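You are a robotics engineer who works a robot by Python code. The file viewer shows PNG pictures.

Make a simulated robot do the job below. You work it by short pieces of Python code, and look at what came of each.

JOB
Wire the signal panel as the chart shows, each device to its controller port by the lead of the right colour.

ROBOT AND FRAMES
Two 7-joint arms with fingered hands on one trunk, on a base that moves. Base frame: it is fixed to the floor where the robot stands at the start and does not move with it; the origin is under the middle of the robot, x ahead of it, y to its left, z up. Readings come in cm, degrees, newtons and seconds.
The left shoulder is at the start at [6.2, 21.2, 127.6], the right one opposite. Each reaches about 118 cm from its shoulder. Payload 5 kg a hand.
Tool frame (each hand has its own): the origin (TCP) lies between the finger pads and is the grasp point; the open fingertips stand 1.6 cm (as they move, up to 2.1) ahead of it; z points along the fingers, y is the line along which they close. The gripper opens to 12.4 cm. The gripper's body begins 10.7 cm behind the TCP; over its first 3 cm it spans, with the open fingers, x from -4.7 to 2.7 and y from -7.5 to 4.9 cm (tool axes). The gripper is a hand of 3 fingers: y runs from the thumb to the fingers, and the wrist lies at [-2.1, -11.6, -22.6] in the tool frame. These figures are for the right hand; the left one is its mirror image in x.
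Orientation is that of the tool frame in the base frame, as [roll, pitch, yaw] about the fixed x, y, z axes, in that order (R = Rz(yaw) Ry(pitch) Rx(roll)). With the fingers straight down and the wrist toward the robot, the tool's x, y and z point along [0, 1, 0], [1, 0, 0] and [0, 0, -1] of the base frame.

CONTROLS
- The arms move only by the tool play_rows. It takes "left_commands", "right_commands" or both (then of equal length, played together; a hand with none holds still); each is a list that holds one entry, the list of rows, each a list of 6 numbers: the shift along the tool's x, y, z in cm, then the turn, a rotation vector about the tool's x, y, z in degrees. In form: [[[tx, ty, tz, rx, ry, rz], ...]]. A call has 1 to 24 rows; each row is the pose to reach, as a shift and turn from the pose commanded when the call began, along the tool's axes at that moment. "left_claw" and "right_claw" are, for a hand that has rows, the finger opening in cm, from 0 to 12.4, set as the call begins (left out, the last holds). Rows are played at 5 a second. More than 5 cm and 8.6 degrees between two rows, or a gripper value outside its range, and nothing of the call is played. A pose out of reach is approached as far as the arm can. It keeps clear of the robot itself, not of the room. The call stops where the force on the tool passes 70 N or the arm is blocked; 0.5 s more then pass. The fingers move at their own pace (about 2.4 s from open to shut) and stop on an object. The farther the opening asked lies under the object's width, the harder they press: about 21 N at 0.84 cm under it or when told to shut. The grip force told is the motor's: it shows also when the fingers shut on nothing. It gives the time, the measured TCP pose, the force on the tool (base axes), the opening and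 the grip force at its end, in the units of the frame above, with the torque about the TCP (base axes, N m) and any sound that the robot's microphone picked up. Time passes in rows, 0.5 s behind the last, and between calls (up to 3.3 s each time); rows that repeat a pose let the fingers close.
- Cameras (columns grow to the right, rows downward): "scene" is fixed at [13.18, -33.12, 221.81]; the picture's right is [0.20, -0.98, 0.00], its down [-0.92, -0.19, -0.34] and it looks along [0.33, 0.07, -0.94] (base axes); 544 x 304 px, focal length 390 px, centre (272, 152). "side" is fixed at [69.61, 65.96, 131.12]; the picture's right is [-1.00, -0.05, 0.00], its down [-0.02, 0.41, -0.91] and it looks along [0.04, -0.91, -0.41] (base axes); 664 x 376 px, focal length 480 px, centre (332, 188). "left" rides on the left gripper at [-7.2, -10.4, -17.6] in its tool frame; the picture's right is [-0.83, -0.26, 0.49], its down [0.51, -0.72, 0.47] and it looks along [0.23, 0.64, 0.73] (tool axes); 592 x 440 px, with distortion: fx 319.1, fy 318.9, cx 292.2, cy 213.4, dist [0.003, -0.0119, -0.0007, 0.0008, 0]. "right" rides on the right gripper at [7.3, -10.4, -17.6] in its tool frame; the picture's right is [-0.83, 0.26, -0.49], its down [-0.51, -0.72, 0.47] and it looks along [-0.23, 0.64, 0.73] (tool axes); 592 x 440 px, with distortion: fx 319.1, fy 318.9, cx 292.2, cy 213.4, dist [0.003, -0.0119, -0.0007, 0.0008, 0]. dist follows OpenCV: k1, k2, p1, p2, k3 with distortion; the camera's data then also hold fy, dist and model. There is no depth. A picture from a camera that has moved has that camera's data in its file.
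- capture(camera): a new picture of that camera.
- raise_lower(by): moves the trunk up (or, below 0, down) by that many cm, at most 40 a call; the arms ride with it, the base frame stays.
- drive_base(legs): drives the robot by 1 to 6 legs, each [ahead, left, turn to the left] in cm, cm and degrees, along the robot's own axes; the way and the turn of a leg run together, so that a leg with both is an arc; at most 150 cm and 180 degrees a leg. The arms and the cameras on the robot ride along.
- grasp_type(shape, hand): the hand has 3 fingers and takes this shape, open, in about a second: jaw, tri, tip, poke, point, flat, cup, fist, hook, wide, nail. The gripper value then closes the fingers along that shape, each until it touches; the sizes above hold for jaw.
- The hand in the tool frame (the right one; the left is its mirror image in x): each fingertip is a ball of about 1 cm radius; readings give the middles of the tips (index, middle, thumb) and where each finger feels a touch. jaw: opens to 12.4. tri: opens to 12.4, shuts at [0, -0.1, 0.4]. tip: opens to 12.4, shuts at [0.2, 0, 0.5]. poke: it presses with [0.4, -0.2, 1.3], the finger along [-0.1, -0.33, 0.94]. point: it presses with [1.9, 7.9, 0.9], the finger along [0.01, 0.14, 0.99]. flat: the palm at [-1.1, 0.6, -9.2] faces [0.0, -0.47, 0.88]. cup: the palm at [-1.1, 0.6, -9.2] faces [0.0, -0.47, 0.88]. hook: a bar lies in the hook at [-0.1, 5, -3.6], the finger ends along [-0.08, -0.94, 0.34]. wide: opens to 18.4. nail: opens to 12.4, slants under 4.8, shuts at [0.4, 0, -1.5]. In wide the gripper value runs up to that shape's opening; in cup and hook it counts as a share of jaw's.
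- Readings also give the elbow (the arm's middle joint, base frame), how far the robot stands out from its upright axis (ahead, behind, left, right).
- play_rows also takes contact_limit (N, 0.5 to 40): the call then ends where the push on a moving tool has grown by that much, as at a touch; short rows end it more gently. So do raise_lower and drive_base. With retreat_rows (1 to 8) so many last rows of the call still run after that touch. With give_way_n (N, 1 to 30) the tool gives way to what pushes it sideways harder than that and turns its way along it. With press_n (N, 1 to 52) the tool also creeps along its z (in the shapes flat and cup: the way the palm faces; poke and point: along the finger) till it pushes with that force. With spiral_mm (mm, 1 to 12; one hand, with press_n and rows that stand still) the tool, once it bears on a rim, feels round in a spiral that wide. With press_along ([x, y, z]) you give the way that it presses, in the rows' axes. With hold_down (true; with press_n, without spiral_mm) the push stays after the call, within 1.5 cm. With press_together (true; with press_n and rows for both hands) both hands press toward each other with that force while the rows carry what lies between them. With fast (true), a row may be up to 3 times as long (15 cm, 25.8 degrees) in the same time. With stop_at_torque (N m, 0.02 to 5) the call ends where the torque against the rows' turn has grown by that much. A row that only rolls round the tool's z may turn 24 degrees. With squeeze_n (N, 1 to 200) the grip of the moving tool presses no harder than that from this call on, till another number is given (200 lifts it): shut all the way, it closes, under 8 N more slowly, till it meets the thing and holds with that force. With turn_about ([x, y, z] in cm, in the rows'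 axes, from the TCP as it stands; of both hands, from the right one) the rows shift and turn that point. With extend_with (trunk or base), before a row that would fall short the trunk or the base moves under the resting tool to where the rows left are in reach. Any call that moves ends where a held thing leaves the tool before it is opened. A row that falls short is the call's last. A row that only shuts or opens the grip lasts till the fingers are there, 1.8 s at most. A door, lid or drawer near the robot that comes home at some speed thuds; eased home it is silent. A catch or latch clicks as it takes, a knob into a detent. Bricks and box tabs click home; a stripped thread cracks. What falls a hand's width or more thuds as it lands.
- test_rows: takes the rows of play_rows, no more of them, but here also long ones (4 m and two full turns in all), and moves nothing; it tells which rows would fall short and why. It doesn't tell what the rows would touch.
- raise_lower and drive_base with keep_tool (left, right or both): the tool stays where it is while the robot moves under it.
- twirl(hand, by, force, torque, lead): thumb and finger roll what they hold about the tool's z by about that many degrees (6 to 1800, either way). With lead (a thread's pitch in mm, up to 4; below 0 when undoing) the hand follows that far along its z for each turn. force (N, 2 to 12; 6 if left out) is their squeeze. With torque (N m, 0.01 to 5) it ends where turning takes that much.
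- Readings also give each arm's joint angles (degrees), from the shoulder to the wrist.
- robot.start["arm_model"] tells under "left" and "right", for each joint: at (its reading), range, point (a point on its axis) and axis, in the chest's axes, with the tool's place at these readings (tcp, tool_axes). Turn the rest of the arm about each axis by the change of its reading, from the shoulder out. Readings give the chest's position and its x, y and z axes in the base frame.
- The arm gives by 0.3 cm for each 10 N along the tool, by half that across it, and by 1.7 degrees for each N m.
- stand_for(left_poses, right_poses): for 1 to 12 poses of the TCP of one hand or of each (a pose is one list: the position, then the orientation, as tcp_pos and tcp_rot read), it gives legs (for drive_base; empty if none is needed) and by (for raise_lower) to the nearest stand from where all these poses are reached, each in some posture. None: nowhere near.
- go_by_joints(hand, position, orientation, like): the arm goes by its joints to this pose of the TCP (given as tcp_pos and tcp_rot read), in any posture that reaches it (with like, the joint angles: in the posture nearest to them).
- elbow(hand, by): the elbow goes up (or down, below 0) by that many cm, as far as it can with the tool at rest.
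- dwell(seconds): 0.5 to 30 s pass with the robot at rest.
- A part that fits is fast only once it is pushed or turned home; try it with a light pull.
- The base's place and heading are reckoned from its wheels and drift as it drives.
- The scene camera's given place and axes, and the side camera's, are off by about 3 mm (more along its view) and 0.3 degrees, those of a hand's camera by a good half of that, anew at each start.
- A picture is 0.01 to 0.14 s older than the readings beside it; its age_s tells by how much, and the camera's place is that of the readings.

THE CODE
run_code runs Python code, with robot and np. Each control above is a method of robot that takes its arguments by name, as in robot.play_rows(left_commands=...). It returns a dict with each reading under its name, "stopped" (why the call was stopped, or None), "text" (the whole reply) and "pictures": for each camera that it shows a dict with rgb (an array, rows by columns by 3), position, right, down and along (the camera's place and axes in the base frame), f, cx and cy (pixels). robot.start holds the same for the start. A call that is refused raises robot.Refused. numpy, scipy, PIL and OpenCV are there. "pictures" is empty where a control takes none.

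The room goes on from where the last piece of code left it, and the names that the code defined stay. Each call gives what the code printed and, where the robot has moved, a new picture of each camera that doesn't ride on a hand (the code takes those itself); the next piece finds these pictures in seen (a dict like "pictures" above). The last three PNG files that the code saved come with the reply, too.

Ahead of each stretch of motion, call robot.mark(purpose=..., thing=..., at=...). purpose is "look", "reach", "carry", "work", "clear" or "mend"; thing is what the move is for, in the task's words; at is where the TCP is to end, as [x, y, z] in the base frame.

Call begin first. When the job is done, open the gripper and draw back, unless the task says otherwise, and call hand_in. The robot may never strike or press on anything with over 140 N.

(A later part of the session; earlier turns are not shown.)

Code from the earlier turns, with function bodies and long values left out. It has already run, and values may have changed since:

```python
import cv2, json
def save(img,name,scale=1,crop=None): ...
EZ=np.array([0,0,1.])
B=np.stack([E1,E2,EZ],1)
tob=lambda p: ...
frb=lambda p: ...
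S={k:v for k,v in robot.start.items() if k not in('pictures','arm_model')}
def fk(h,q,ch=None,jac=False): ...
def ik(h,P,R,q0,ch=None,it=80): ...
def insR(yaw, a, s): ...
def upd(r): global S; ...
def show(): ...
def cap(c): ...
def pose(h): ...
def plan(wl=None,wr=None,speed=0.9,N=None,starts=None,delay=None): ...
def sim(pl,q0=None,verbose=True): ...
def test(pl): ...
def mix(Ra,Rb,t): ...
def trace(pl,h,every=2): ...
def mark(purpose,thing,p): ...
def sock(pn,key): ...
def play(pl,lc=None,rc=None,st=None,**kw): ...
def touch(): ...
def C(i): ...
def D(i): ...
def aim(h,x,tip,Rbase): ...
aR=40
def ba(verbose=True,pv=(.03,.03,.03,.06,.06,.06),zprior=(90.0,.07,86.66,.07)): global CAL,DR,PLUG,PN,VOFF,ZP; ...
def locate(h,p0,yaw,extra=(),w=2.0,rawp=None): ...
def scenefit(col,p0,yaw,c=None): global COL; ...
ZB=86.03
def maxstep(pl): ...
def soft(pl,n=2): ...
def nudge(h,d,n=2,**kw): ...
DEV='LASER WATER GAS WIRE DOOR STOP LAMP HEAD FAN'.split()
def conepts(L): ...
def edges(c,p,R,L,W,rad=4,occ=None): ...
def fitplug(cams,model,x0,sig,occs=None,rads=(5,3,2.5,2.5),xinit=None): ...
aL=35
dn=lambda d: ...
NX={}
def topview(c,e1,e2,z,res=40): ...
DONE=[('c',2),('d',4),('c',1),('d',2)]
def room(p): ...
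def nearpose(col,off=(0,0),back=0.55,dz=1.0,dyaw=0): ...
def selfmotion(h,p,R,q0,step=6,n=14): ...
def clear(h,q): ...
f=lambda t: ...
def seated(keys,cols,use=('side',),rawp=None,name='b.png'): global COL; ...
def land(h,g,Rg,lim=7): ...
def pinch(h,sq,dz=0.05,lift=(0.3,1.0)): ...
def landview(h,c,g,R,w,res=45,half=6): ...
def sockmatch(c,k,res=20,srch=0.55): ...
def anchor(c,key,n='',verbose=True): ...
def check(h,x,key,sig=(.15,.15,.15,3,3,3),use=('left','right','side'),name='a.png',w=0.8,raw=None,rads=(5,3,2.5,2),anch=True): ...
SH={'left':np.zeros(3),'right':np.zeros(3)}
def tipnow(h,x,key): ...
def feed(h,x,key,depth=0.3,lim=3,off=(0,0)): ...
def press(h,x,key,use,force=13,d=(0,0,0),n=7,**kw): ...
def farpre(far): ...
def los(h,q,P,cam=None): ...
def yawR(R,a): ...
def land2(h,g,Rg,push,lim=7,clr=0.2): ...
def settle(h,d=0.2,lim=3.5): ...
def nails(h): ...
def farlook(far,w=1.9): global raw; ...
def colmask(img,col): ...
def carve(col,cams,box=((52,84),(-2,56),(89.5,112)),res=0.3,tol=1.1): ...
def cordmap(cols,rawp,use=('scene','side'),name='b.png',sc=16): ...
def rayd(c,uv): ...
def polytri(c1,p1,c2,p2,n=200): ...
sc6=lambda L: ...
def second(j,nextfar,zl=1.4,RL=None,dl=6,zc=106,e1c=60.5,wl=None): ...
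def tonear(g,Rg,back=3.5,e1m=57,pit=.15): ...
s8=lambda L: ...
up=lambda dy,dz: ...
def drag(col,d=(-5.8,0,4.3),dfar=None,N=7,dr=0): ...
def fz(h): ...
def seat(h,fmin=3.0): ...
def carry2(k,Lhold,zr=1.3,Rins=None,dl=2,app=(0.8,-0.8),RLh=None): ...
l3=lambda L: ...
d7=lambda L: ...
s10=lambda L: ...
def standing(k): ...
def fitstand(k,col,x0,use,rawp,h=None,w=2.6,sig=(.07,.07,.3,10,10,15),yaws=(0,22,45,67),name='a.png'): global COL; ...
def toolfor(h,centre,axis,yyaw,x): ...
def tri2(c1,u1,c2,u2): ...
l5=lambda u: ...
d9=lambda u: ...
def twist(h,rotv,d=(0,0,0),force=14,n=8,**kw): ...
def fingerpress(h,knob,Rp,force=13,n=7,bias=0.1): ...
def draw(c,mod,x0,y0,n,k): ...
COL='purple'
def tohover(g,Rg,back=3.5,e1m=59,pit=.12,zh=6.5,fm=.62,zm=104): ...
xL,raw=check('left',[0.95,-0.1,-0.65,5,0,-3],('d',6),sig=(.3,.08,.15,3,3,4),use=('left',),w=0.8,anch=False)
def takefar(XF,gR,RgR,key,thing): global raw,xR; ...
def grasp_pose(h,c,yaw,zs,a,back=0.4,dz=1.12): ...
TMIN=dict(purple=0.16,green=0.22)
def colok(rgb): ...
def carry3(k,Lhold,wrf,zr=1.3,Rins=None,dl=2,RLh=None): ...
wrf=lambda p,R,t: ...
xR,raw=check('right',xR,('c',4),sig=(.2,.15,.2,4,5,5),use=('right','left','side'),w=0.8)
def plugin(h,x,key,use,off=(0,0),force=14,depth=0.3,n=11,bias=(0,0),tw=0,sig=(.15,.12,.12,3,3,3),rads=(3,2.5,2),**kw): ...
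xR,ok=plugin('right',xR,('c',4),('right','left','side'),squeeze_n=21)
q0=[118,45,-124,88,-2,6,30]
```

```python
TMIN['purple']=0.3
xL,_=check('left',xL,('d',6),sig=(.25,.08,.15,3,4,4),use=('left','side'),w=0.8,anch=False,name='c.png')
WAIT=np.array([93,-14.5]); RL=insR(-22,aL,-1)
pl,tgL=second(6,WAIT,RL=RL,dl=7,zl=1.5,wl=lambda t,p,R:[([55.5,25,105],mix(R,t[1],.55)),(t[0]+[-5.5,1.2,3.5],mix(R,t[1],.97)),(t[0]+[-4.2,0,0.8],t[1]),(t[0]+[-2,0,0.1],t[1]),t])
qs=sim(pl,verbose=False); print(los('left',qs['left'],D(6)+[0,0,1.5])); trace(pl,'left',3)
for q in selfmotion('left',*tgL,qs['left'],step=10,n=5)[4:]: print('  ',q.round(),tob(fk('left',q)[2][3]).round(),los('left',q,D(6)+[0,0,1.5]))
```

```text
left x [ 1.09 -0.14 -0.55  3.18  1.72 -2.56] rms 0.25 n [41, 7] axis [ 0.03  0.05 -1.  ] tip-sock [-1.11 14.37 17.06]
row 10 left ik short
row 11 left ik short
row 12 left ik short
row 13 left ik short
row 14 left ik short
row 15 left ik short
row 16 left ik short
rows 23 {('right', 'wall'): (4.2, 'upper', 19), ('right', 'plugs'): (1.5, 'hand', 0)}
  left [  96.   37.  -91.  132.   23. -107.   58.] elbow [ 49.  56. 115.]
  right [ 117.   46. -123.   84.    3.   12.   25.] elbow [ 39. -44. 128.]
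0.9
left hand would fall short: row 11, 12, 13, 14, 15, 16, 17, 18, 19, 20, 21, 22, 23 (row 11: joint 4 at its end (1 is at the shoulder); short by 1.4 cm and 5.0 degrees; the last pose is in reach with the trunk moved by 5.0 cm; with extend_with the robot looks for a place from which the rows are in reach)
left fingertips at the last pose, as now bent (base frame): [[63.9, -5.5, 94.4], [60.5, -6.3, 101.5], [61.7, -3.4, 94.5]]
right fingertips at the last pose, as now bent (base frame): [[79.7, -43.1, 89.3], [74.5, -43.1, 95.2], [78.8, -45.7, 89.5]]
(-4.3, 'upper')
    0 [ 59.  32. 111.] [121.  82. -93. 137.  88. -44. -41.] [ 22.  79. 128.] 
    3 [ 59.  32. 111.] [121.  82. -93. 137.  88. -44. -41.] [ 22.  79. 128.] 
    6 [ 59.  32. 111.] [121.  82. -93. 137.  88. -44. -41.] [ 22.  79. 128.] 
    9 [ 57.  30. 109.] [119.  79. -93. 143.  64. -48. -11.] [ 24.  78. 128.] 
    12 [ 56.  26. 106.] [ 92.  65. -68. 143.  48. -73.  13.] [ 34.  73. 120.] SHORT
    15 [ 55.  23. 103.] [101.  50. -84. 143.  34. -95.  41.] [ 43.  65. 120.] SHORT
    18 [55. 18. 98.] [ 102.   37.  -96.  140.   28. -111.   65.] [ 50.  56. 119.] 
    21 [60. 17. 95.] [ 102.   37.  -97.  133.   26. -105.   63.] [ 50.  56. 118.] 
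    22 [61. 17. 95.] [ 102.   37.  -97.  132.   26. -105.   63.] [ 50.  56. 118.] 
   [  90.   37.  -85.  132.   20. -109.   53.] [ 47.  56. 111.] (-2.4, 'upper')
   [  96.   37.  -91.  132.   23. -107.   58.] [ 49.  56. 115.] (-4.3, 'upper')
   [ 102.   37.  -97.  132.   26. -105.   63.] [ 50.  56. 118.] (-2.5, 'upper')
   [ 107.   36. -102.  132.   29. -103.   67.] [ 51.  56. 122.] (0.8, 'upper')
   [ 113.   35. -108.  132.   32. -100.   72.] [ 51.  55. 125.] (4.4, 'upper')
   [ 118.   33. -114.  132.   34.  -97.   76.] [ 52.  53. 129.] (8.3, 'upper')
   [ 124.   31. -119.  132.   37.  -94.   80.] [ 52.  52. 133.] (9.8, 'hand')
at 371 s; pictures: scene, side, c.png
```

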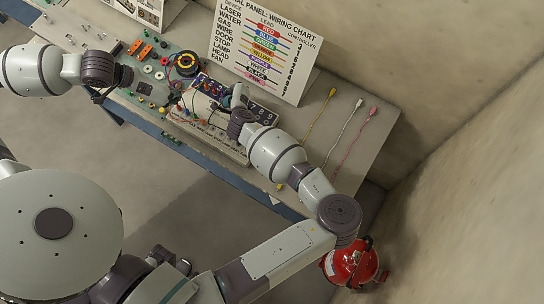

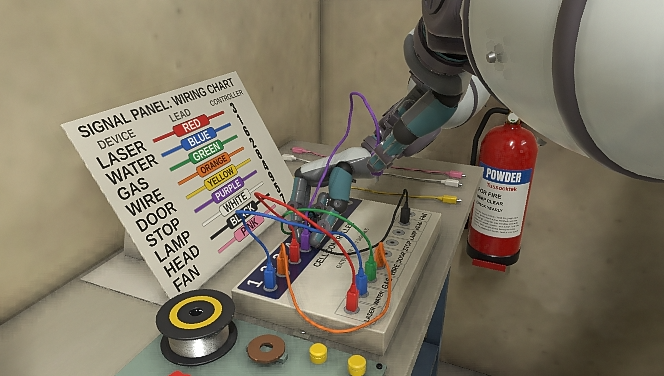

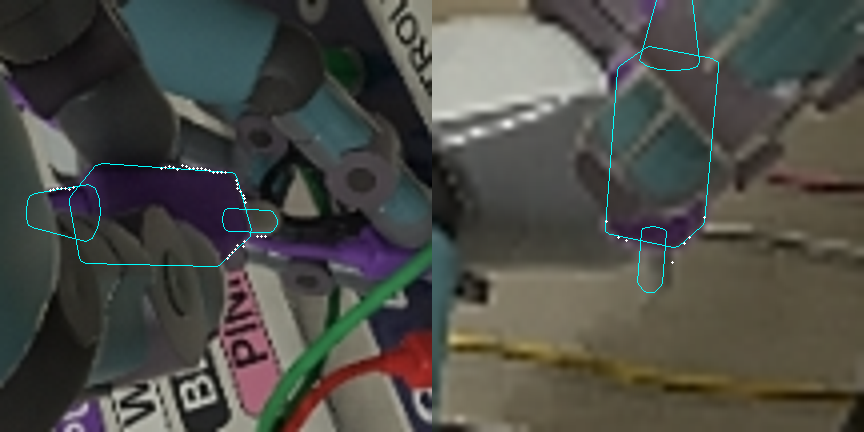

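```python
pl,tgL=second(6,WAIT,RL=RL,dl=7,zl=1.5,wl=lambda t,p,R:[([60,24,108],mix(R,t[1],.2)),([58,18.5,103.5],mix(R,t[1],.7)),(t[0]+[-4.0,0,3],mix(R,t[1],.98)),(t[0]+[-3.3,0,0.6],t[1]),(t[0]+[-1.5,0,0.1],t[1]),t])
qs=sim(pl,verbose=False); print(los('left',qs['left'],D(6)+[0,0,1.5])); trace(pl,'left',2)
```

```text
rows 23 {('right', 'wall'): (4.2, 'upper', 19), ('right', 'plugs'): (1.5, 'hand', 0)}
  left [ 103.   36.  -98.  132.   27. -105.   64.] elbow [ 50.  56. 119.]
  right [ 117.   46. -123.   84.    3.   12.   25.] elbow [ 39. -44. 128.]
0.9
every row is in reach
(-1.5, 'upper')
    0 [ 59.  32. 111.] [121.  82. -93. 137.  88. -44. -41.] [ 22.  79. 128.] 
    2 [ 59.  32. 111.] [121.  82. -93. 137.  88. -44. -41.] [ 22.  79. 128.] 
    4 [ 59.  32. 111.] [121.  82. -93. 137.  88. -44. -41.] [ 22.  79. 128.] 
    6 [ 59.  32. 111.] [121.  82. -93. 137.  88. -44. -41.] [ 22.  79. 128.] 
    8 [ 59.  28. 110.] [120.  77. -93. 139.  74. -44. -24.] [ 26.  78. 129.] 
    10 [ 60.  23. 108.] [116.  66. -93. 141.  51. -55.   7.] [ 34.  74. 128.] 
    12 [ 59.  21. 106.] [114.  58. -93. 143.  40. -69.  26.] [ 39.  70. 127.] 
    14 [ 58.  19. 105.] [111.  50. -93. 143.  35. -84.  40.] [ 44.  65. 126.] 
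    16 [ 58.  18. 102.] [109.  43. -94. 142.  32. -98.  52.] [ 48.  61. 124.] 
    18 [57. 17. 99.] [ 104.   37.  -95.  139.   30. -109.   64.] [ 50.  56. 120.] 
    20 [60. 17. 95.] [ 102.   36.  -98.  133.   27. -106.   64.] [ 50.  56. 119.] 
    22 [61. 17. 95.] [ 102.   37.  -98.  132.   27. -105.   63.] [ 50.  56. 119.]
at 371 s; pictures: scene, side
```

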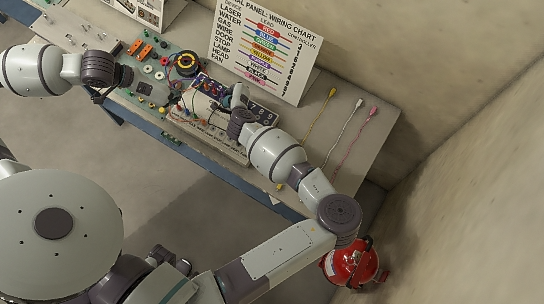

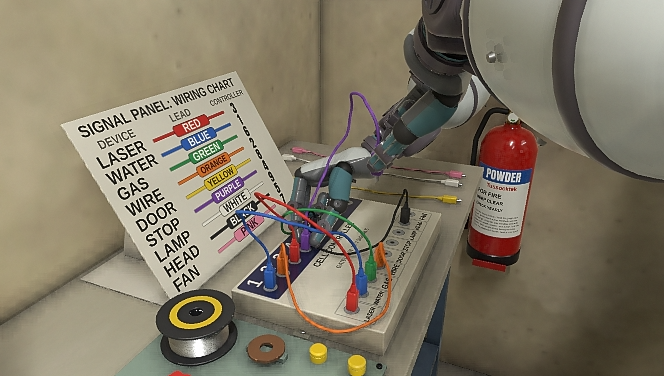

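```python
pl,tgL=second(6,WAIT,RL=RL,dl=7,zl=1.5,wl=lambda t,p,R:[([60,24,108],mix(R,t[1],.2)),([58,18.5,103.5],mix(R,t[1],.7)),(t[0]+[-4.0,0,3.5],mix(R,t[1],.98)),(t[0]+[-4.0,0,0.5],t[1])])
mark('carry','purple plug to STOP',tgL[0])
r=play(pl,rc=1.9); show()
r=upd(robot.elbow(hand='left',by=12)); show(); touch()
raw={n:cap(n) for n in('left','side','scene')}
save(np.hstack([cv2.resize(raw['left']['rgb'][100:400,220:520],(650,650),interpolation=cv2.INTER_CUBIC),cv2.resize(raw['side']['rgb'][130:310,250:430],(650,650),interpolation=cv2.INTER_CUBIC)]),'c.png')
```

```text
rows 23 {('right', 'wall'): (4.2, 'upper', 19), ('right', 'plugs'): (1.5, 'hand', 0)}
  left [ 103.   36.  -99.  137.   27. -109.   67.] elbow [ 50.  55. 119.]
  right [ 117.   46. -123.   84.    3.   12.   25.] elbow [ 39. -44. 128.]
0.9
every row is in reach
left tcp [56.41 17.24 95.44] q [ 101.   36.  -97.  137.   26. -110.   66.] elbow [ 50.  56. 118.] wrist [ 41.  12. 115.] F [ 0.58 -0.43  0.3 ] w 0.78 g 5.4
right tcp [ 89.49 -14.41  89.65] q [ 116.   46. -122.   84.    3.   11.   24.] elbow [ 39. -44. 127.] wrist [ 73. -26. 105.] F [0.03 0.22 0.2 ] w 1.67 g 0.0
left tcp [56.41 17.28 95.44] q [ 120.   31. -115.  137.   36. -102.   81.] elbow [ 53.  52. 130.] wrist [ 41.  12. 115.] F [-0.54  0.02  0.1 ] w 0.72 g 5.2
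right tcp [ 89.51 -14.38  89.67] q [ 117.   46. -122.   84.    3.   11.   25.] elbow [ 39. -44. 127.] wrist [ 73. -26. 106.] F [ 0.32  0.01 -0.4 ] w 1.67 g 0.0
   left_torque: [-0.02, -0.02, 0.0]
   left_fingertips: [[-0.26, 1.38, 0.57], [1.16, -0.33, -7.14], [-0.07, -1.58, 0.4]]
   left_touch: [[-0.23, 0.69, 0.4], -, [-0.06, -0.7, 0.32]]
   right_torque: [0.03, -0.01, -0.02]
   right_fingertips: [[0.22, 1.88, 0.49], [-1.31, -0.37, -5.75], [0.01, -2.01, 0.41]]
at 380 s; pictures: scene, side, c.png
```

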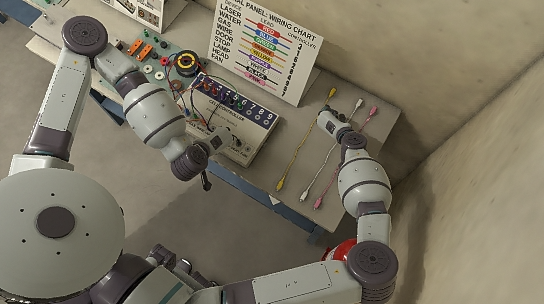

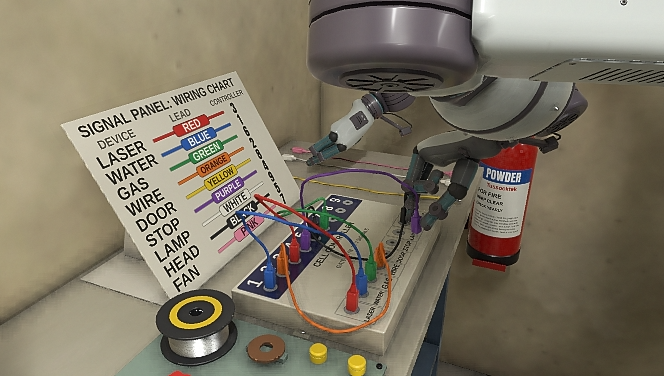

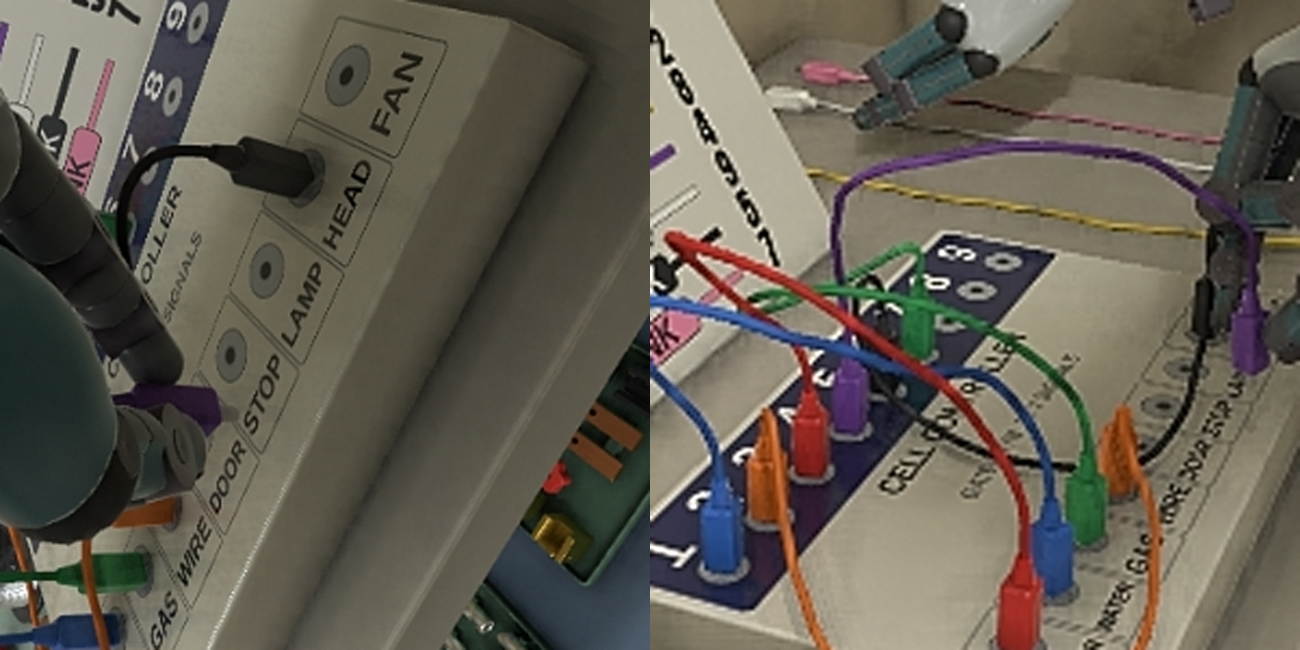

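```python
xL,_=check('left',xL,('d',6),sig=(.25,.1,.15,3,4,4),use=('left','side'),w=0.8,raw=raw,name='b.png')
p,R=pose('left'); tg=aim('left',xL,D(6)-SH['left']+[0,0,1.1],R)
pl=plan([tg],None,N=5)
r=play(pl,contact_limit=4); show()
xL,raw=check('left',xL,('d',6),sig=(.2,.1,.15,3,4,4),use=('left','side'),w=0.8)
save(np.hstack([cv2.resize(raw['left']['rgb'][100:400,220:520],(650,650),interpolation=cv2.INTER_CUBIC),cv2.resize(raw['side']['rgb'][130:310,250:430],(650,650),interpolation=cv2.INTER_CUBIC)]),'c.png')
```

```text
left anchor [-0.07  0.07] n 3 sd [0.   0.02]
   side anchor [0.01 0.05] n 1 sd [0. 0.]
left x [ 1.1  -0.03 -0.81  3.6   0.11 -5.94] rms 0.13 n [45, 33] axis [-0.06 -0.01 -1.  ] tip-sock [-4.    0.03  1.93]
left tcp [60.24 17.36 94.56] q [ 119.   31. -117.  133.   30. -100.   80.] elbow [ 53.  52. 129.] wrist [ 43.  12. 113.] F [-0.95 -0.03  0.2 ] w 0.72 g 5.3
right tcp [ 89.31 -14.28  89.58] q [ 117.   46. -122.   84.    3.   11.   24.] elbow [ 39. -44. 127.] wrist [ 73. -27. 105.] F [-0.67  0.08 -0.2 ] w 1.67 g 0.1
   left anchor [-0.1  -0.01] n 4 sd [0.01 0.  ]
   side anchor [-0.03  0.05] n 1 sd [0. 0.]
left x [ 1.17 -0.04 -0.67  3.81 -1.76 -6.16] rms 0.17 n [42, 33] axis [-0.02 -0.02 -1.  ] tip-sock [-0.    0.07  1.  ]
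at 382 s; pictures: scene, side, b.png, a.png, c.png
```

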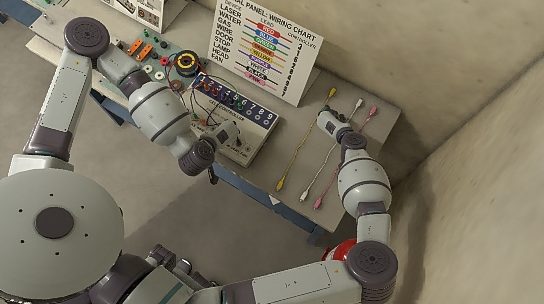

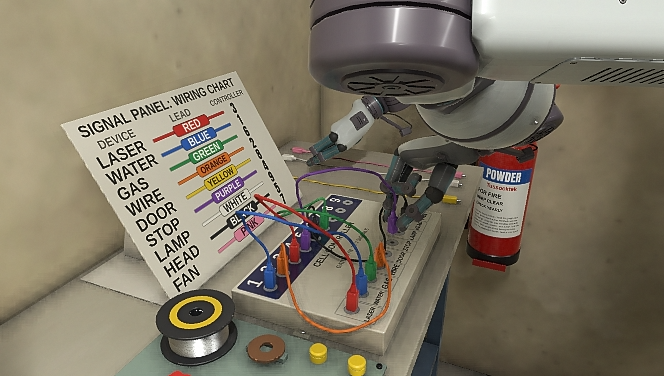

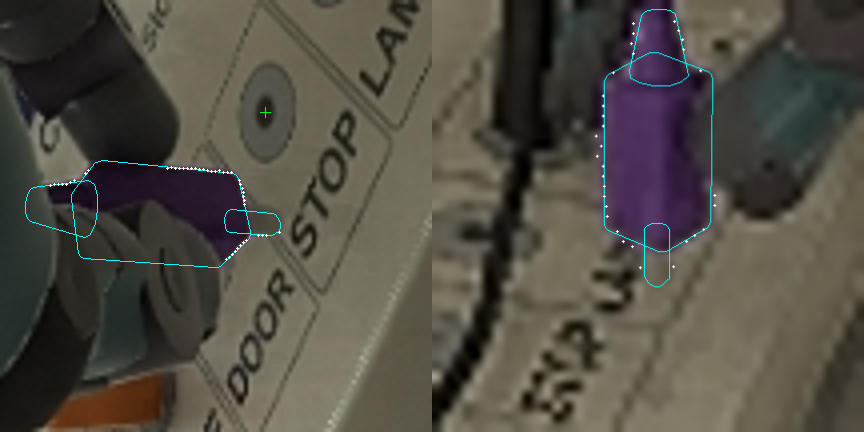

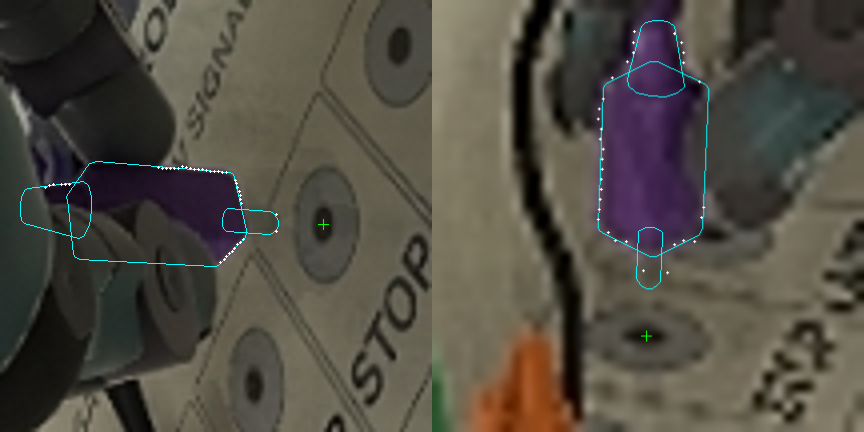

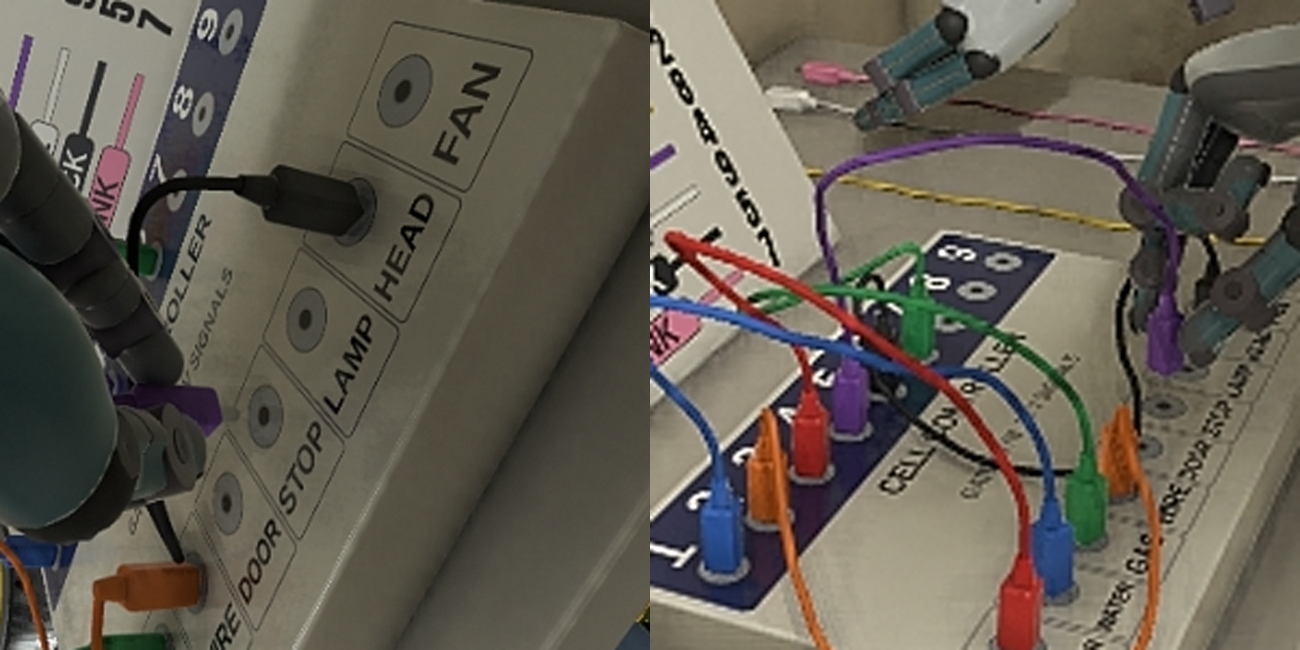

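```python
R_=pose('left')[1]
xL,ok=plugin('left',xL,('d',6),('left','side'),force=13.5,depth=0.38,n=12,bias=-0.05*R_[:2,1],tw=7,squeeze_n=16); print(ok)
```

```text
NOTE stopped in row 5 (left hand): the force on the tool changed by as much as was asked; the commanded pose now lies on the row's line, as far along as the tool got ["stopped in row 5 (left hand): the force on the tool changed by as much as was asked; the commanded pose now lies on the row's line, as far along as the tool got"]
fed: tip-sock [ 0.11 -0.17 -0.25] F [-0.87  0.64  0.1 ] g 7.6
   left anchor [0.02 0.  ] n 3 sd [0.01 0.01]
   side no socket seen
left x [ 1.14 -0.02 -0.84  5.28 -1.08 -7.83] rms 0.17 n [46, 30] axis [-0.02  0.02 -1.  ] tip-sock [ 0.03  0.03 -0.21]
['time_s: 386.3']
tcp [60.11 16.96 92.44] F [-3.17 -1.8   9.6 ] T [ 0.04 -0.01 -0.01] g 15.3 [[-0.26, 1.4, 0.62], [1.19, -0.32, -7.13], [0.31, -1.28, 0.35]] [[-0.1, 0.85, 0.53], None, [0.18, -0.63, 0.43]]
   left anchor [ 0.02 -0.02] n 3 sd [0.02 0.03]
   side no socket seen
left x [  0.86   0.09  -0.99  -4.02   1.26 -17.43] rms 0.23 n [24, 33] axis [-0.05  0.06 -1.  ] tip-sock [-0.02  0.1  -0.74]
False
at 387 s; pictures: scene, side, b.png, a.png
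```

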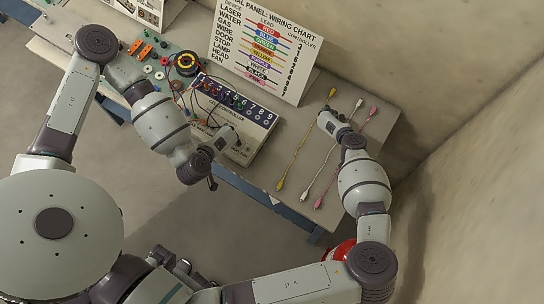

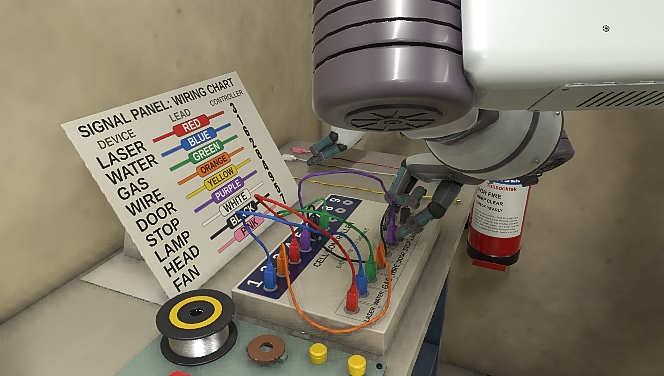

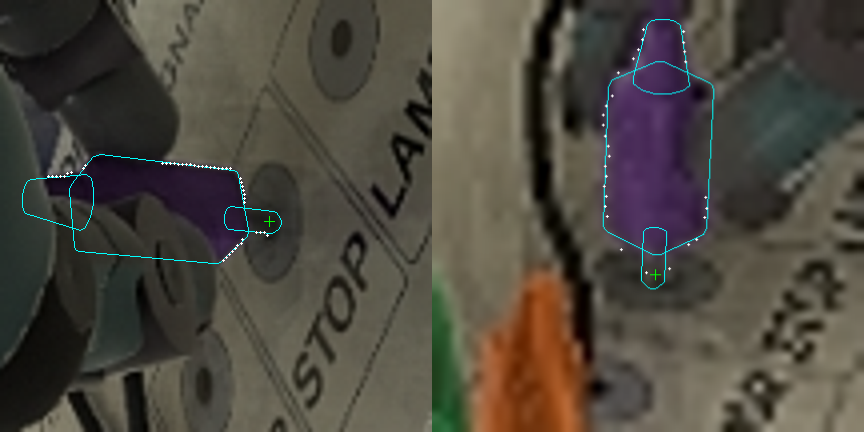

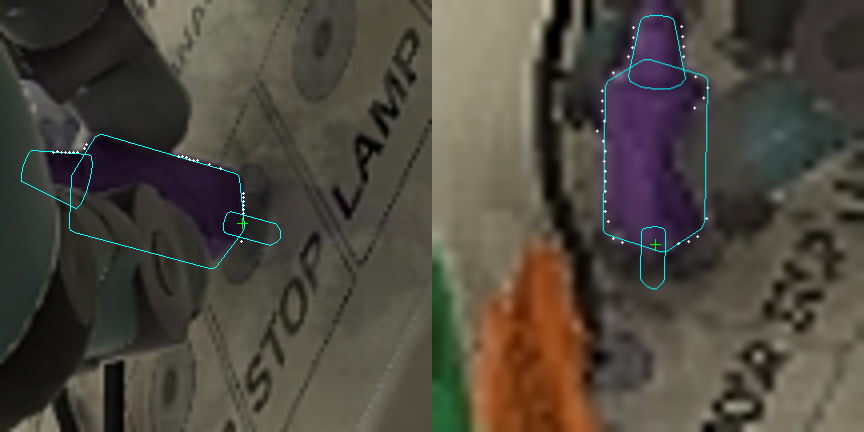

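```python
r=twist('left',(0,0,0),d=(-0.17,0.03,-0.2),force=13.5,n=6,squeeze_n=15)
xL,raw=check('left',xL,('d',6),sig=(.2,.15,.15,6,5,5),use=('left','side'),w=0.8,rads=(3,2.5,2))
```

```text
['time_s: 387.9', 'heard: snap']
tcp [59.92 17.09 92.29] F [-1.68 -0.93 12.2 ] T [-0.   -0.09  0.01] g 14.7 [[-0.26, 1.4, 0.62], [1.19, -0.32, -7.13], [0.31, -1.28, 0.35]] [[-0.06, 0.82, 0.4], None, [0.31, -0.57, 0.44]]
   left anchor [-0.03 -0.09] n 1 sd [0. 0.]
   side no socket seen
left x [  0.9    0.16  -0.91  -4.78   5.4  -18.32] rms 0.15 n [8, 31] axis [-0.04  0.13 -0.99] tip-sock [-0.11  0.36 -0.89]
at 388 s; pictures: scene, side, a.png
```

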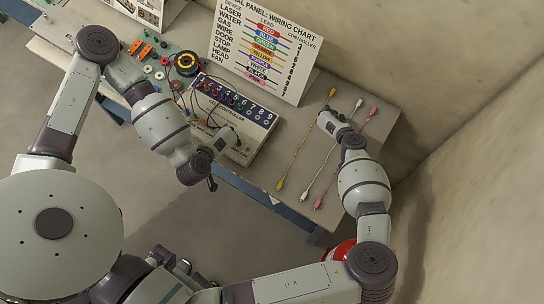

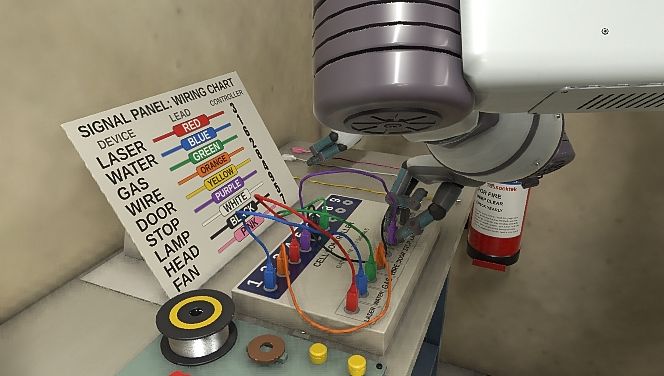

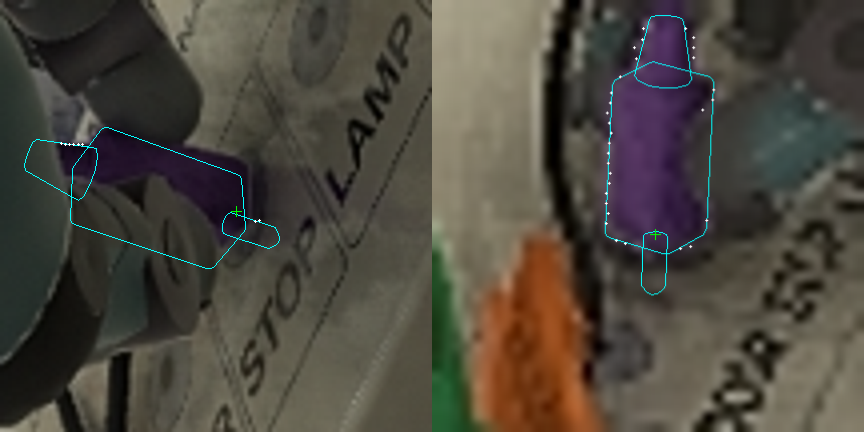

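```python
DONE.append(('d',6))
COL='yellow'; raw={n:cap(n) for n in('scene',)}
for k in('yellow','white','pink'):
    x,n=scenefit(k,NX[k],180); print(k,x,n)
    if n>7: NX[k]=x
g,Rg=nearpose('yellow',(0,0),back=0.45,dz=0.95)
pl,pre=tohover(g,Rg,e1m=59,fm=.62,pit=.2,back=3.3,zm=103); trace(pl,'left',3)
```

```text
yellow [ 55.61  -9.91  86.68 180.08] 14
white [ 57.01 -19.21  86.68 180.33] 15
pink [ 56.69 -24.65  86.68 179.72] 15
rows 26 {('left', 'bench'): (3.4, 'hand', 25), ('left', 'box'): (4.1, 'fore', 25), ('left', 'plugs'): (4.4, 'hand', 0), 'arms': (5.1, 'wrist', 'hand', 24)}
  left [ 121.   -3. -147.   68.   21.   65.  118.] elbow [ 56.  25. 130.]
25 0.91
every row is in reach
    0 [60. 17. 92.] [ 115.   30. -121.  134.   19. -105.   85.] [ 53.  51. 126.] 
    3 [59. 12. 99.] [ 119.   27. -115.  137.   26. -104.   81.] [ 54.  49. 130.] 
    6 [ 59.   8. 101.] [ 125.   32. -114.  138.   25.  -80.   66.] [ 52.  53. 134.] 
    9 [ 59.   4. 102.] [ 130.   38. -115.  135.   31.  -50.   50.] [ 49.  57. 137.] 
    12 [ 59.  -1. 103.] [ 141.   32. -127.  123.   56.  -14.   30.] [ 49.  53. 144.] 
    15 [ 59.  -5. 102.] [ 152.    9. -147.  107.   38.   23.   77.] [ 48.  36. 154.] 
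    18 [59. -8. 99.] [ 142.    2. -147.   89.   25.   46.  105.] [ 52.  30. 148.] 
    21 [ 59. -10.  93.] [ 127.   -3. -147.   70.   22.   66.  119.] [ 55.  25. 135.] 
    24 [ 59. -10.  89.] [ 122.   -4. -147.   66.   21.   68.  120.] [ 56.  25. 131.]
at 388 s; pictures: scene, side
```

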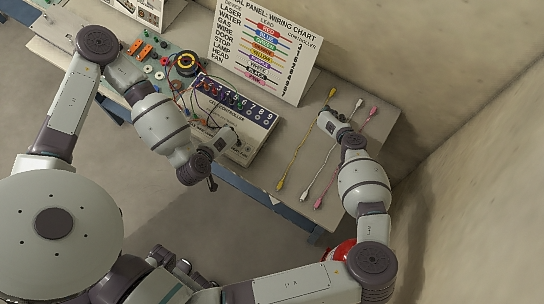

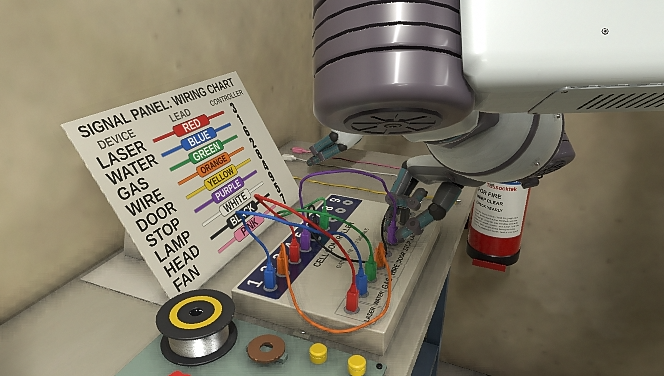

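```python
def jpath(pl,h,q0=None):
    q=np.array(S[h+'_joint angles'] if q0 is None else q0,float); prev=pose(h); o=[]
    for p,R in pl[h]:
        for t in(.33,.66,1): q,ok=ik(h,frb(prev[0]+(p-prev[0])*t),B@mix(prev[1],R,t),q)
        prev=(p,R); o.append(q)
    return np.array(o)
def tonear2(g,Rg,back=3.3,e1m=59,pit=.2,yw=1.0,zh=6.5,fm=.62,zm=103):
    p,R=pose('left'); pre=g+Rg@[0,0,-2.6]+[0,0,0.9]; hov=pre+[0.8,0.3,zh]; f=lambda t:p[1]+(hov[1]-p[1])*t
    ya=np.degrees(np.arctan2(Rg[1,1],Rg[0,1])-np.arctan2(R[1,1],R[0,1])); Rm=mix(yawR(R,ya*yw),Rg,pit)
    wl=[(p+[0,0,0.9],R),(p-R[:,2]*back+[0,0,1.5],R),([e1m,f(fm),zm],Rm),(hov,mix(Rm,Rg,.92)),(pre,Rg)]
    return soft(plan(wl,None,speed=0.95,delay={'left':1})),pre
def scan(g,Rg,**kw):
    for pit,yw in((.3,1),(.4,1),(.3,.8),(.4,.7),(.45,.4)):
        pl,pre=tonear2(g,Rg,pit=pit,yw=yw,**kw); Q=jpath(pl,'left'); print(pit,yw,len(Q),'j6max',Q[:,5].max().round(),'j4max',Q[:,3].max().round(),Q[-1].round(),tob(fk('left',Q[-1])[2][3]).round())
scan(g,Rg)
```

```text
0.3 1 24 j6max -17.0 j4max 138.0 [ 102.   11. -104.   66.  150.  -70.  -32.] [ 55.  35. 116.]
0.4 1 23 j6max -32.0 j4max 137.0 [ 99.  11. -99.  66. 145. -71. -29.] [ 55.  36. 115.]
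0.3 0.8 23 j6max -28.0 j4max 137.0 [ 99.  11. -99.  66. 144. -72. -29.] [ 55.  36. 114.]
0.4 0.7 22 j6max -39.0 j4max 136.0 [ 96.  12. -93.  66. 139. -74. -26.] [ 54.  36. 113.]
0.45 0.4 21 j6max -49.0 j4max 136.0 [ 93.  12. -87.  66. 133. -76. -24.] [ 53.  36. 110.]
at 388 s; pictures: none, as the robot has not moved
```

```python
pl,pre=tonear2(g,Rg,pit=.42,yw=0.95); sim({'left':pl['left']+[(g,Rg)]}); print(maxstep(pl)); test(pl)
mark('reach','yellow lead, near plug',g)
r=play(pl,lc=1.8); show(); print(clear('left',S['left_joint angles']))
raw={n:cap(n) for n in('left','side')}
x,im=locate('left',NX['yellow'],180,w=1.8); save(im,'a.png'); save(raw['side']['rgb'],'c.png',3.5,crop=(210,130,460,350))
```

```text
rows 24 {('left', 'bench'): (3.4, 'hand', 23), ('left', 'box'): (4.1, 'fore', 23), ('left', 'plugs'): (3.8, 'fore', 23), 'arms': (5.1, 'wrist', 'hand', 22)}
  left [  98.   12. -101.   68.  145.  -68.  -30.] elbow [ 54.  36. 114.]
0.92
every row is in reach
left tcp [ 58.88 -10.19  89.  ] q [ 95.  12. -92.  65. 137. -74. -26.] elbow [ 54.  36. 111.] wrist [ 79.   1. 101.] F [ 1.07 -0.89  0.2 ] w 1.62 g 0.1
right tcp [ 89.49 -14.33  89.71] q [ 117.   46. -122.   84.    3.   11.   24.] elbow [ 39. -44. 127.] wrist [ 73. -26. 105.] F [-0.46 -0.49  0.2 ] w 1.67 g 0.0
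{'bench': 5.1, 'box': 5.5, 'plugs': 3.5}
left yellow [ 55.73 -10.    86.67 180.09] 0.41 [53]
at 395 s; pictures: scene, side, a.png, c.png
```

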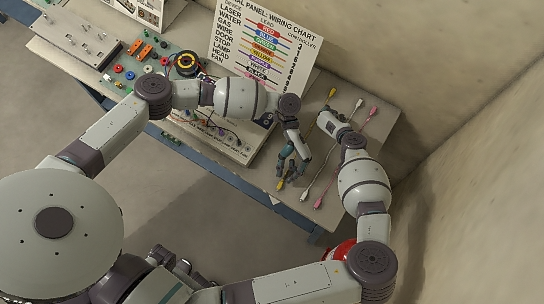

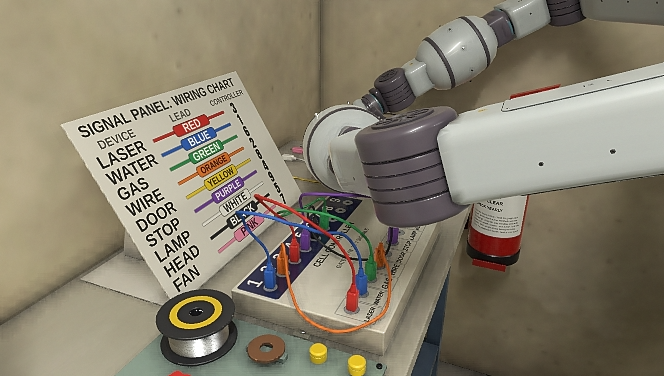

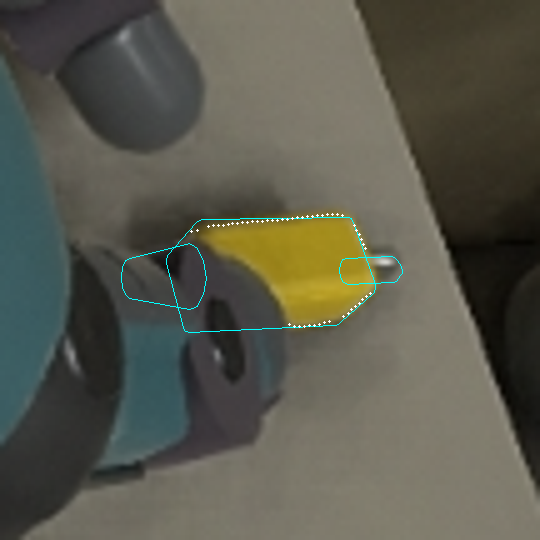

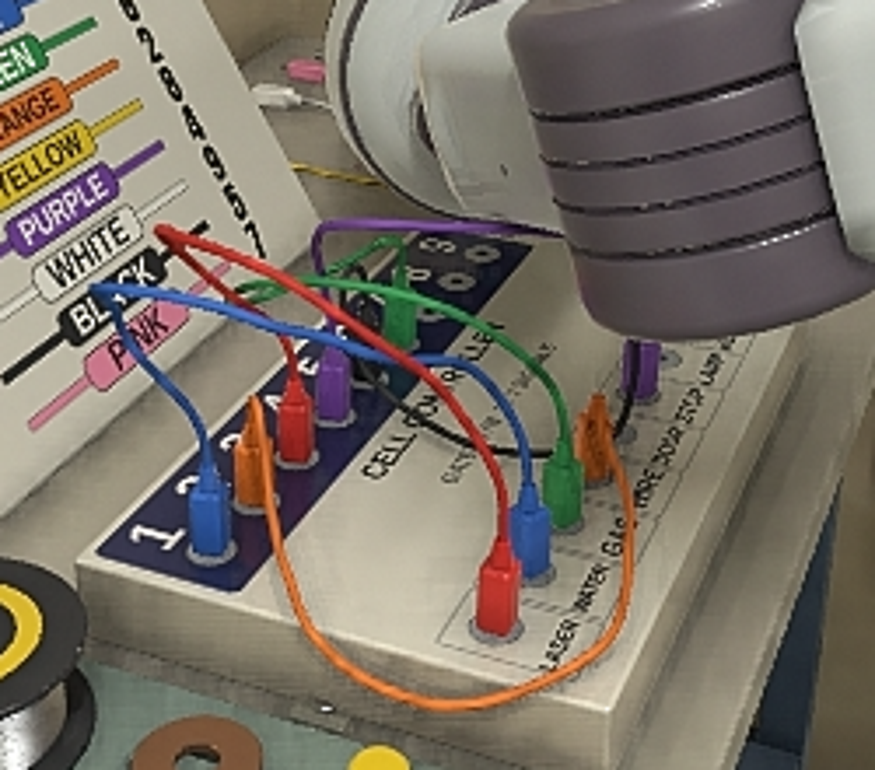

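```python
def takenear(col,key,yaw0=183):
    global raw,xL
    x,im=locate('left',NX[col],yaw0,w=1.8); NX[col]=x
    g,Rg=grasp_pose('left',x,x[3]+2,ZB,aL,back=0.45,dz=0.92); g=g+[0,0.08,0]
    mark('reach',col+' lead, near plug',g)
    r=land('left',g,Rg,lim=12); seat('left',4)
    raw={n:cap(n) for n in('left',)}
    x,im2=locate('left',x,x[3],w=1.8); save(np.hstack([im,im2]),'b.png'); e=grasp_pose('left',x,x[3]+2,ZB,aL,back=0.45,dz=1.0)[0]-pose('left')[0]; print(e)
    t=S.get('left_touch')
    if t and t[0] is not None and t[2] is not None and abs(e[0])<0.3 and abs(e[1])<0.3:
        r=pinch('left',12,dz=0.04 if fz('left')<7 else -0.02); show()
        xL,raw=check('left',[0.95,-0.1,-0.65,5,0,-3],key,sig=(.3,.08,.15,3,3,4),use=('left',),w=0.8,anch=False); return True
takenear('yellow',('d',5),185)
```

```text
left yellow [ 55.7   -9.96  86.68 185.23] 0.11 [52]
tcp-g [0.03 0.14 0.24] F [-0.27 -0.42  2.8 ] tips z [1.17 1.32] [[0.46, 1.95, 1.51], None, None]
  seat F [-0.77  0.36  6.1 ] [[0.5, 1.92, 1.5], None, [0.66, -2.19, 1.47]]
left yellow [ 55.63 -10.03  86.68 184.52] 0.11 [42]
[-0.03 -0.25 -0.16]
['time_s: 398.9']
w  g 5.6 F [-0.31  0.85 -0.1 ] [[-0.36, 1.42, 0.45], [1.33, -0.39, -6.83], [0.01, -1.51, 0.31]] [[-0.21, 0.67, 0.49], None, [-0.13, -0.7, 0.33]]
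left tcp [56.45 -9.69 88.01] q [ 93.  17. -92.  75. 135. -65. -20.] elbow [ 53.  41. 110.] wrist [ 75.   3. 100.] F [-0.31  0.85 -0.1 ] w 0.89 g 5.6
right tcp [ 89.47 -14.41  89.65] q [ 117.   46. -122.   84.    3.   11.   24.] elbow [ 39. -44. 127.] wrist [ 74. -26. 106.] F [ 0.81  0.4  -0.3 ] w 1.67 g 0.1
left x [ 0.69 -0.07 -0.53 14.05 -0.37 -3.91] rms 0.12 n [34] axis [-1.   -0.05  0.  ] tip-sock [ -7.3  -31.45  -2.49]
at 399 s; pictures: scene, side, b.png, a.png
```

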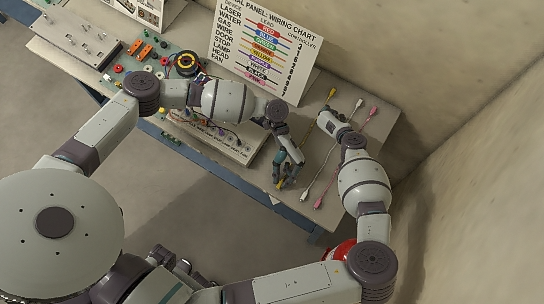

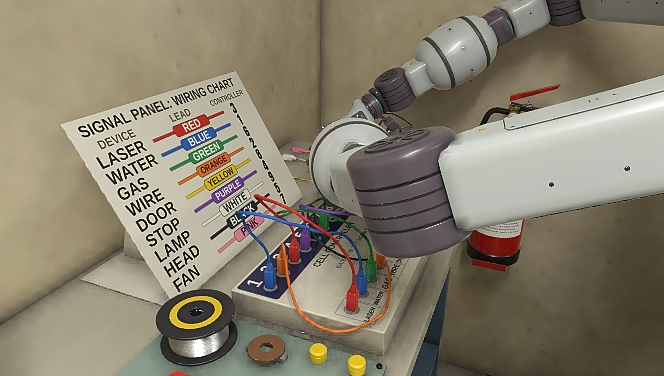

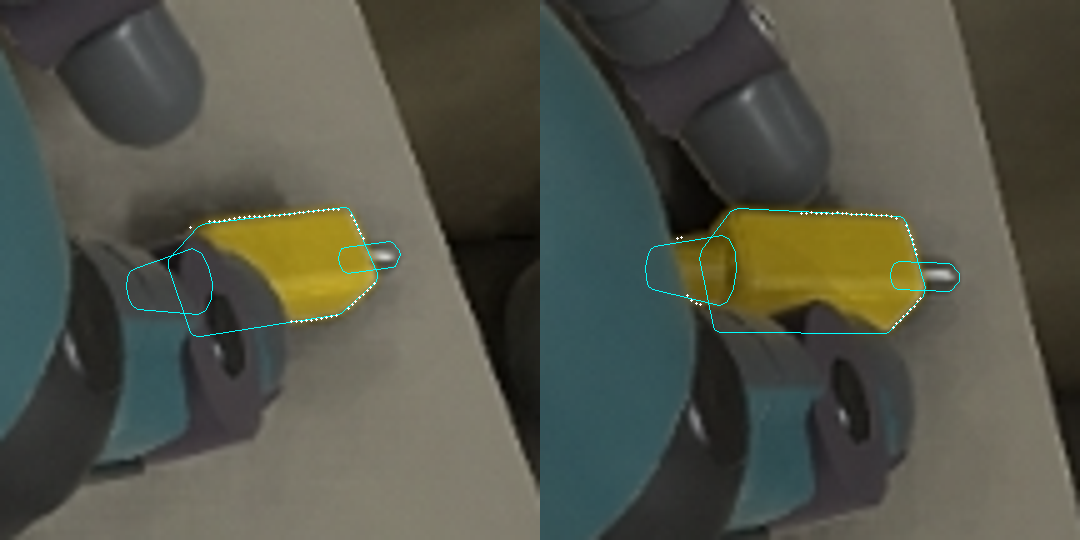

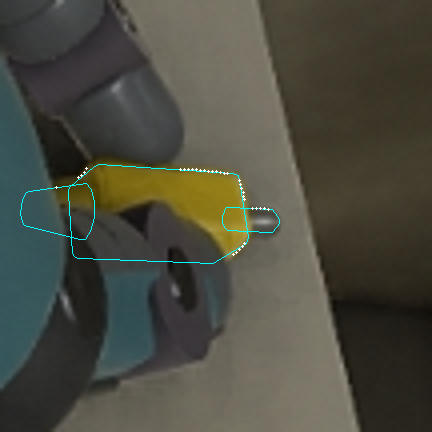

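```python
xL[3]=7
pl,far=drag('yellow',d=(-4,-0.5,5.5),dfar=[-5.3,-0.3],N=7,dr=1)
mark('carry','yellow lead',pl['left'][-1][0])
r=play(pl); show()
XF,gR,RgR=farlook(far); save(raw['right']['rgb'],'b.png',1.2)
sim(plan(None,[(gR,RgR)]))
```

```text
rows 8 {('left', 'bench'): (4.7, 'hand', 0), ('left', 'box'): (3.8, 'wrist', 0), ('left', 'plugs'): (2.6, 'fore', 0), ('right', 'wall'): (4.6, 'upper', 0), ('right', 'ext'): (5.5, 'fore', 0)}
  left [ 96.  20. -92.  86. 135. -60. -13.] elbow [ 54.  43. 113.]
  right [ 117.   42. -122.   86.    4.    6.   26.] elbow [ 42. -41. 128.]
0.32
every row is in reach
left tcp [ 52.54 -10.07  93.38] q [ 96.  20. -92.  86. 135. -60. -13.] elbow [ 54.  43. 113.] wrist [ 71.   3. 105.] F [0.91 0.12 0.  ] w 0.9 g 5.4
right tcp [90.14 -8.18 90.47] q [ 118.   42. -122.   86.    4.    6.   26.] elbow [ 42. -41. 128.] wrist [ 74. -20. 106.] F [-0.19 -0.92 -0.5 ] w 1.67 g 0.1
far [93.79 -8.44 86.68  0.56] 0.13 44
rows 2 {('right', 'bench'): (4.3, 'cam', 1)}
  right [ 113.   39. -119.   78.    4.   10.   25.] elbow [ 43. -39. 125.]
at 401 s; pictures: scene, side, a.png, b.png
```

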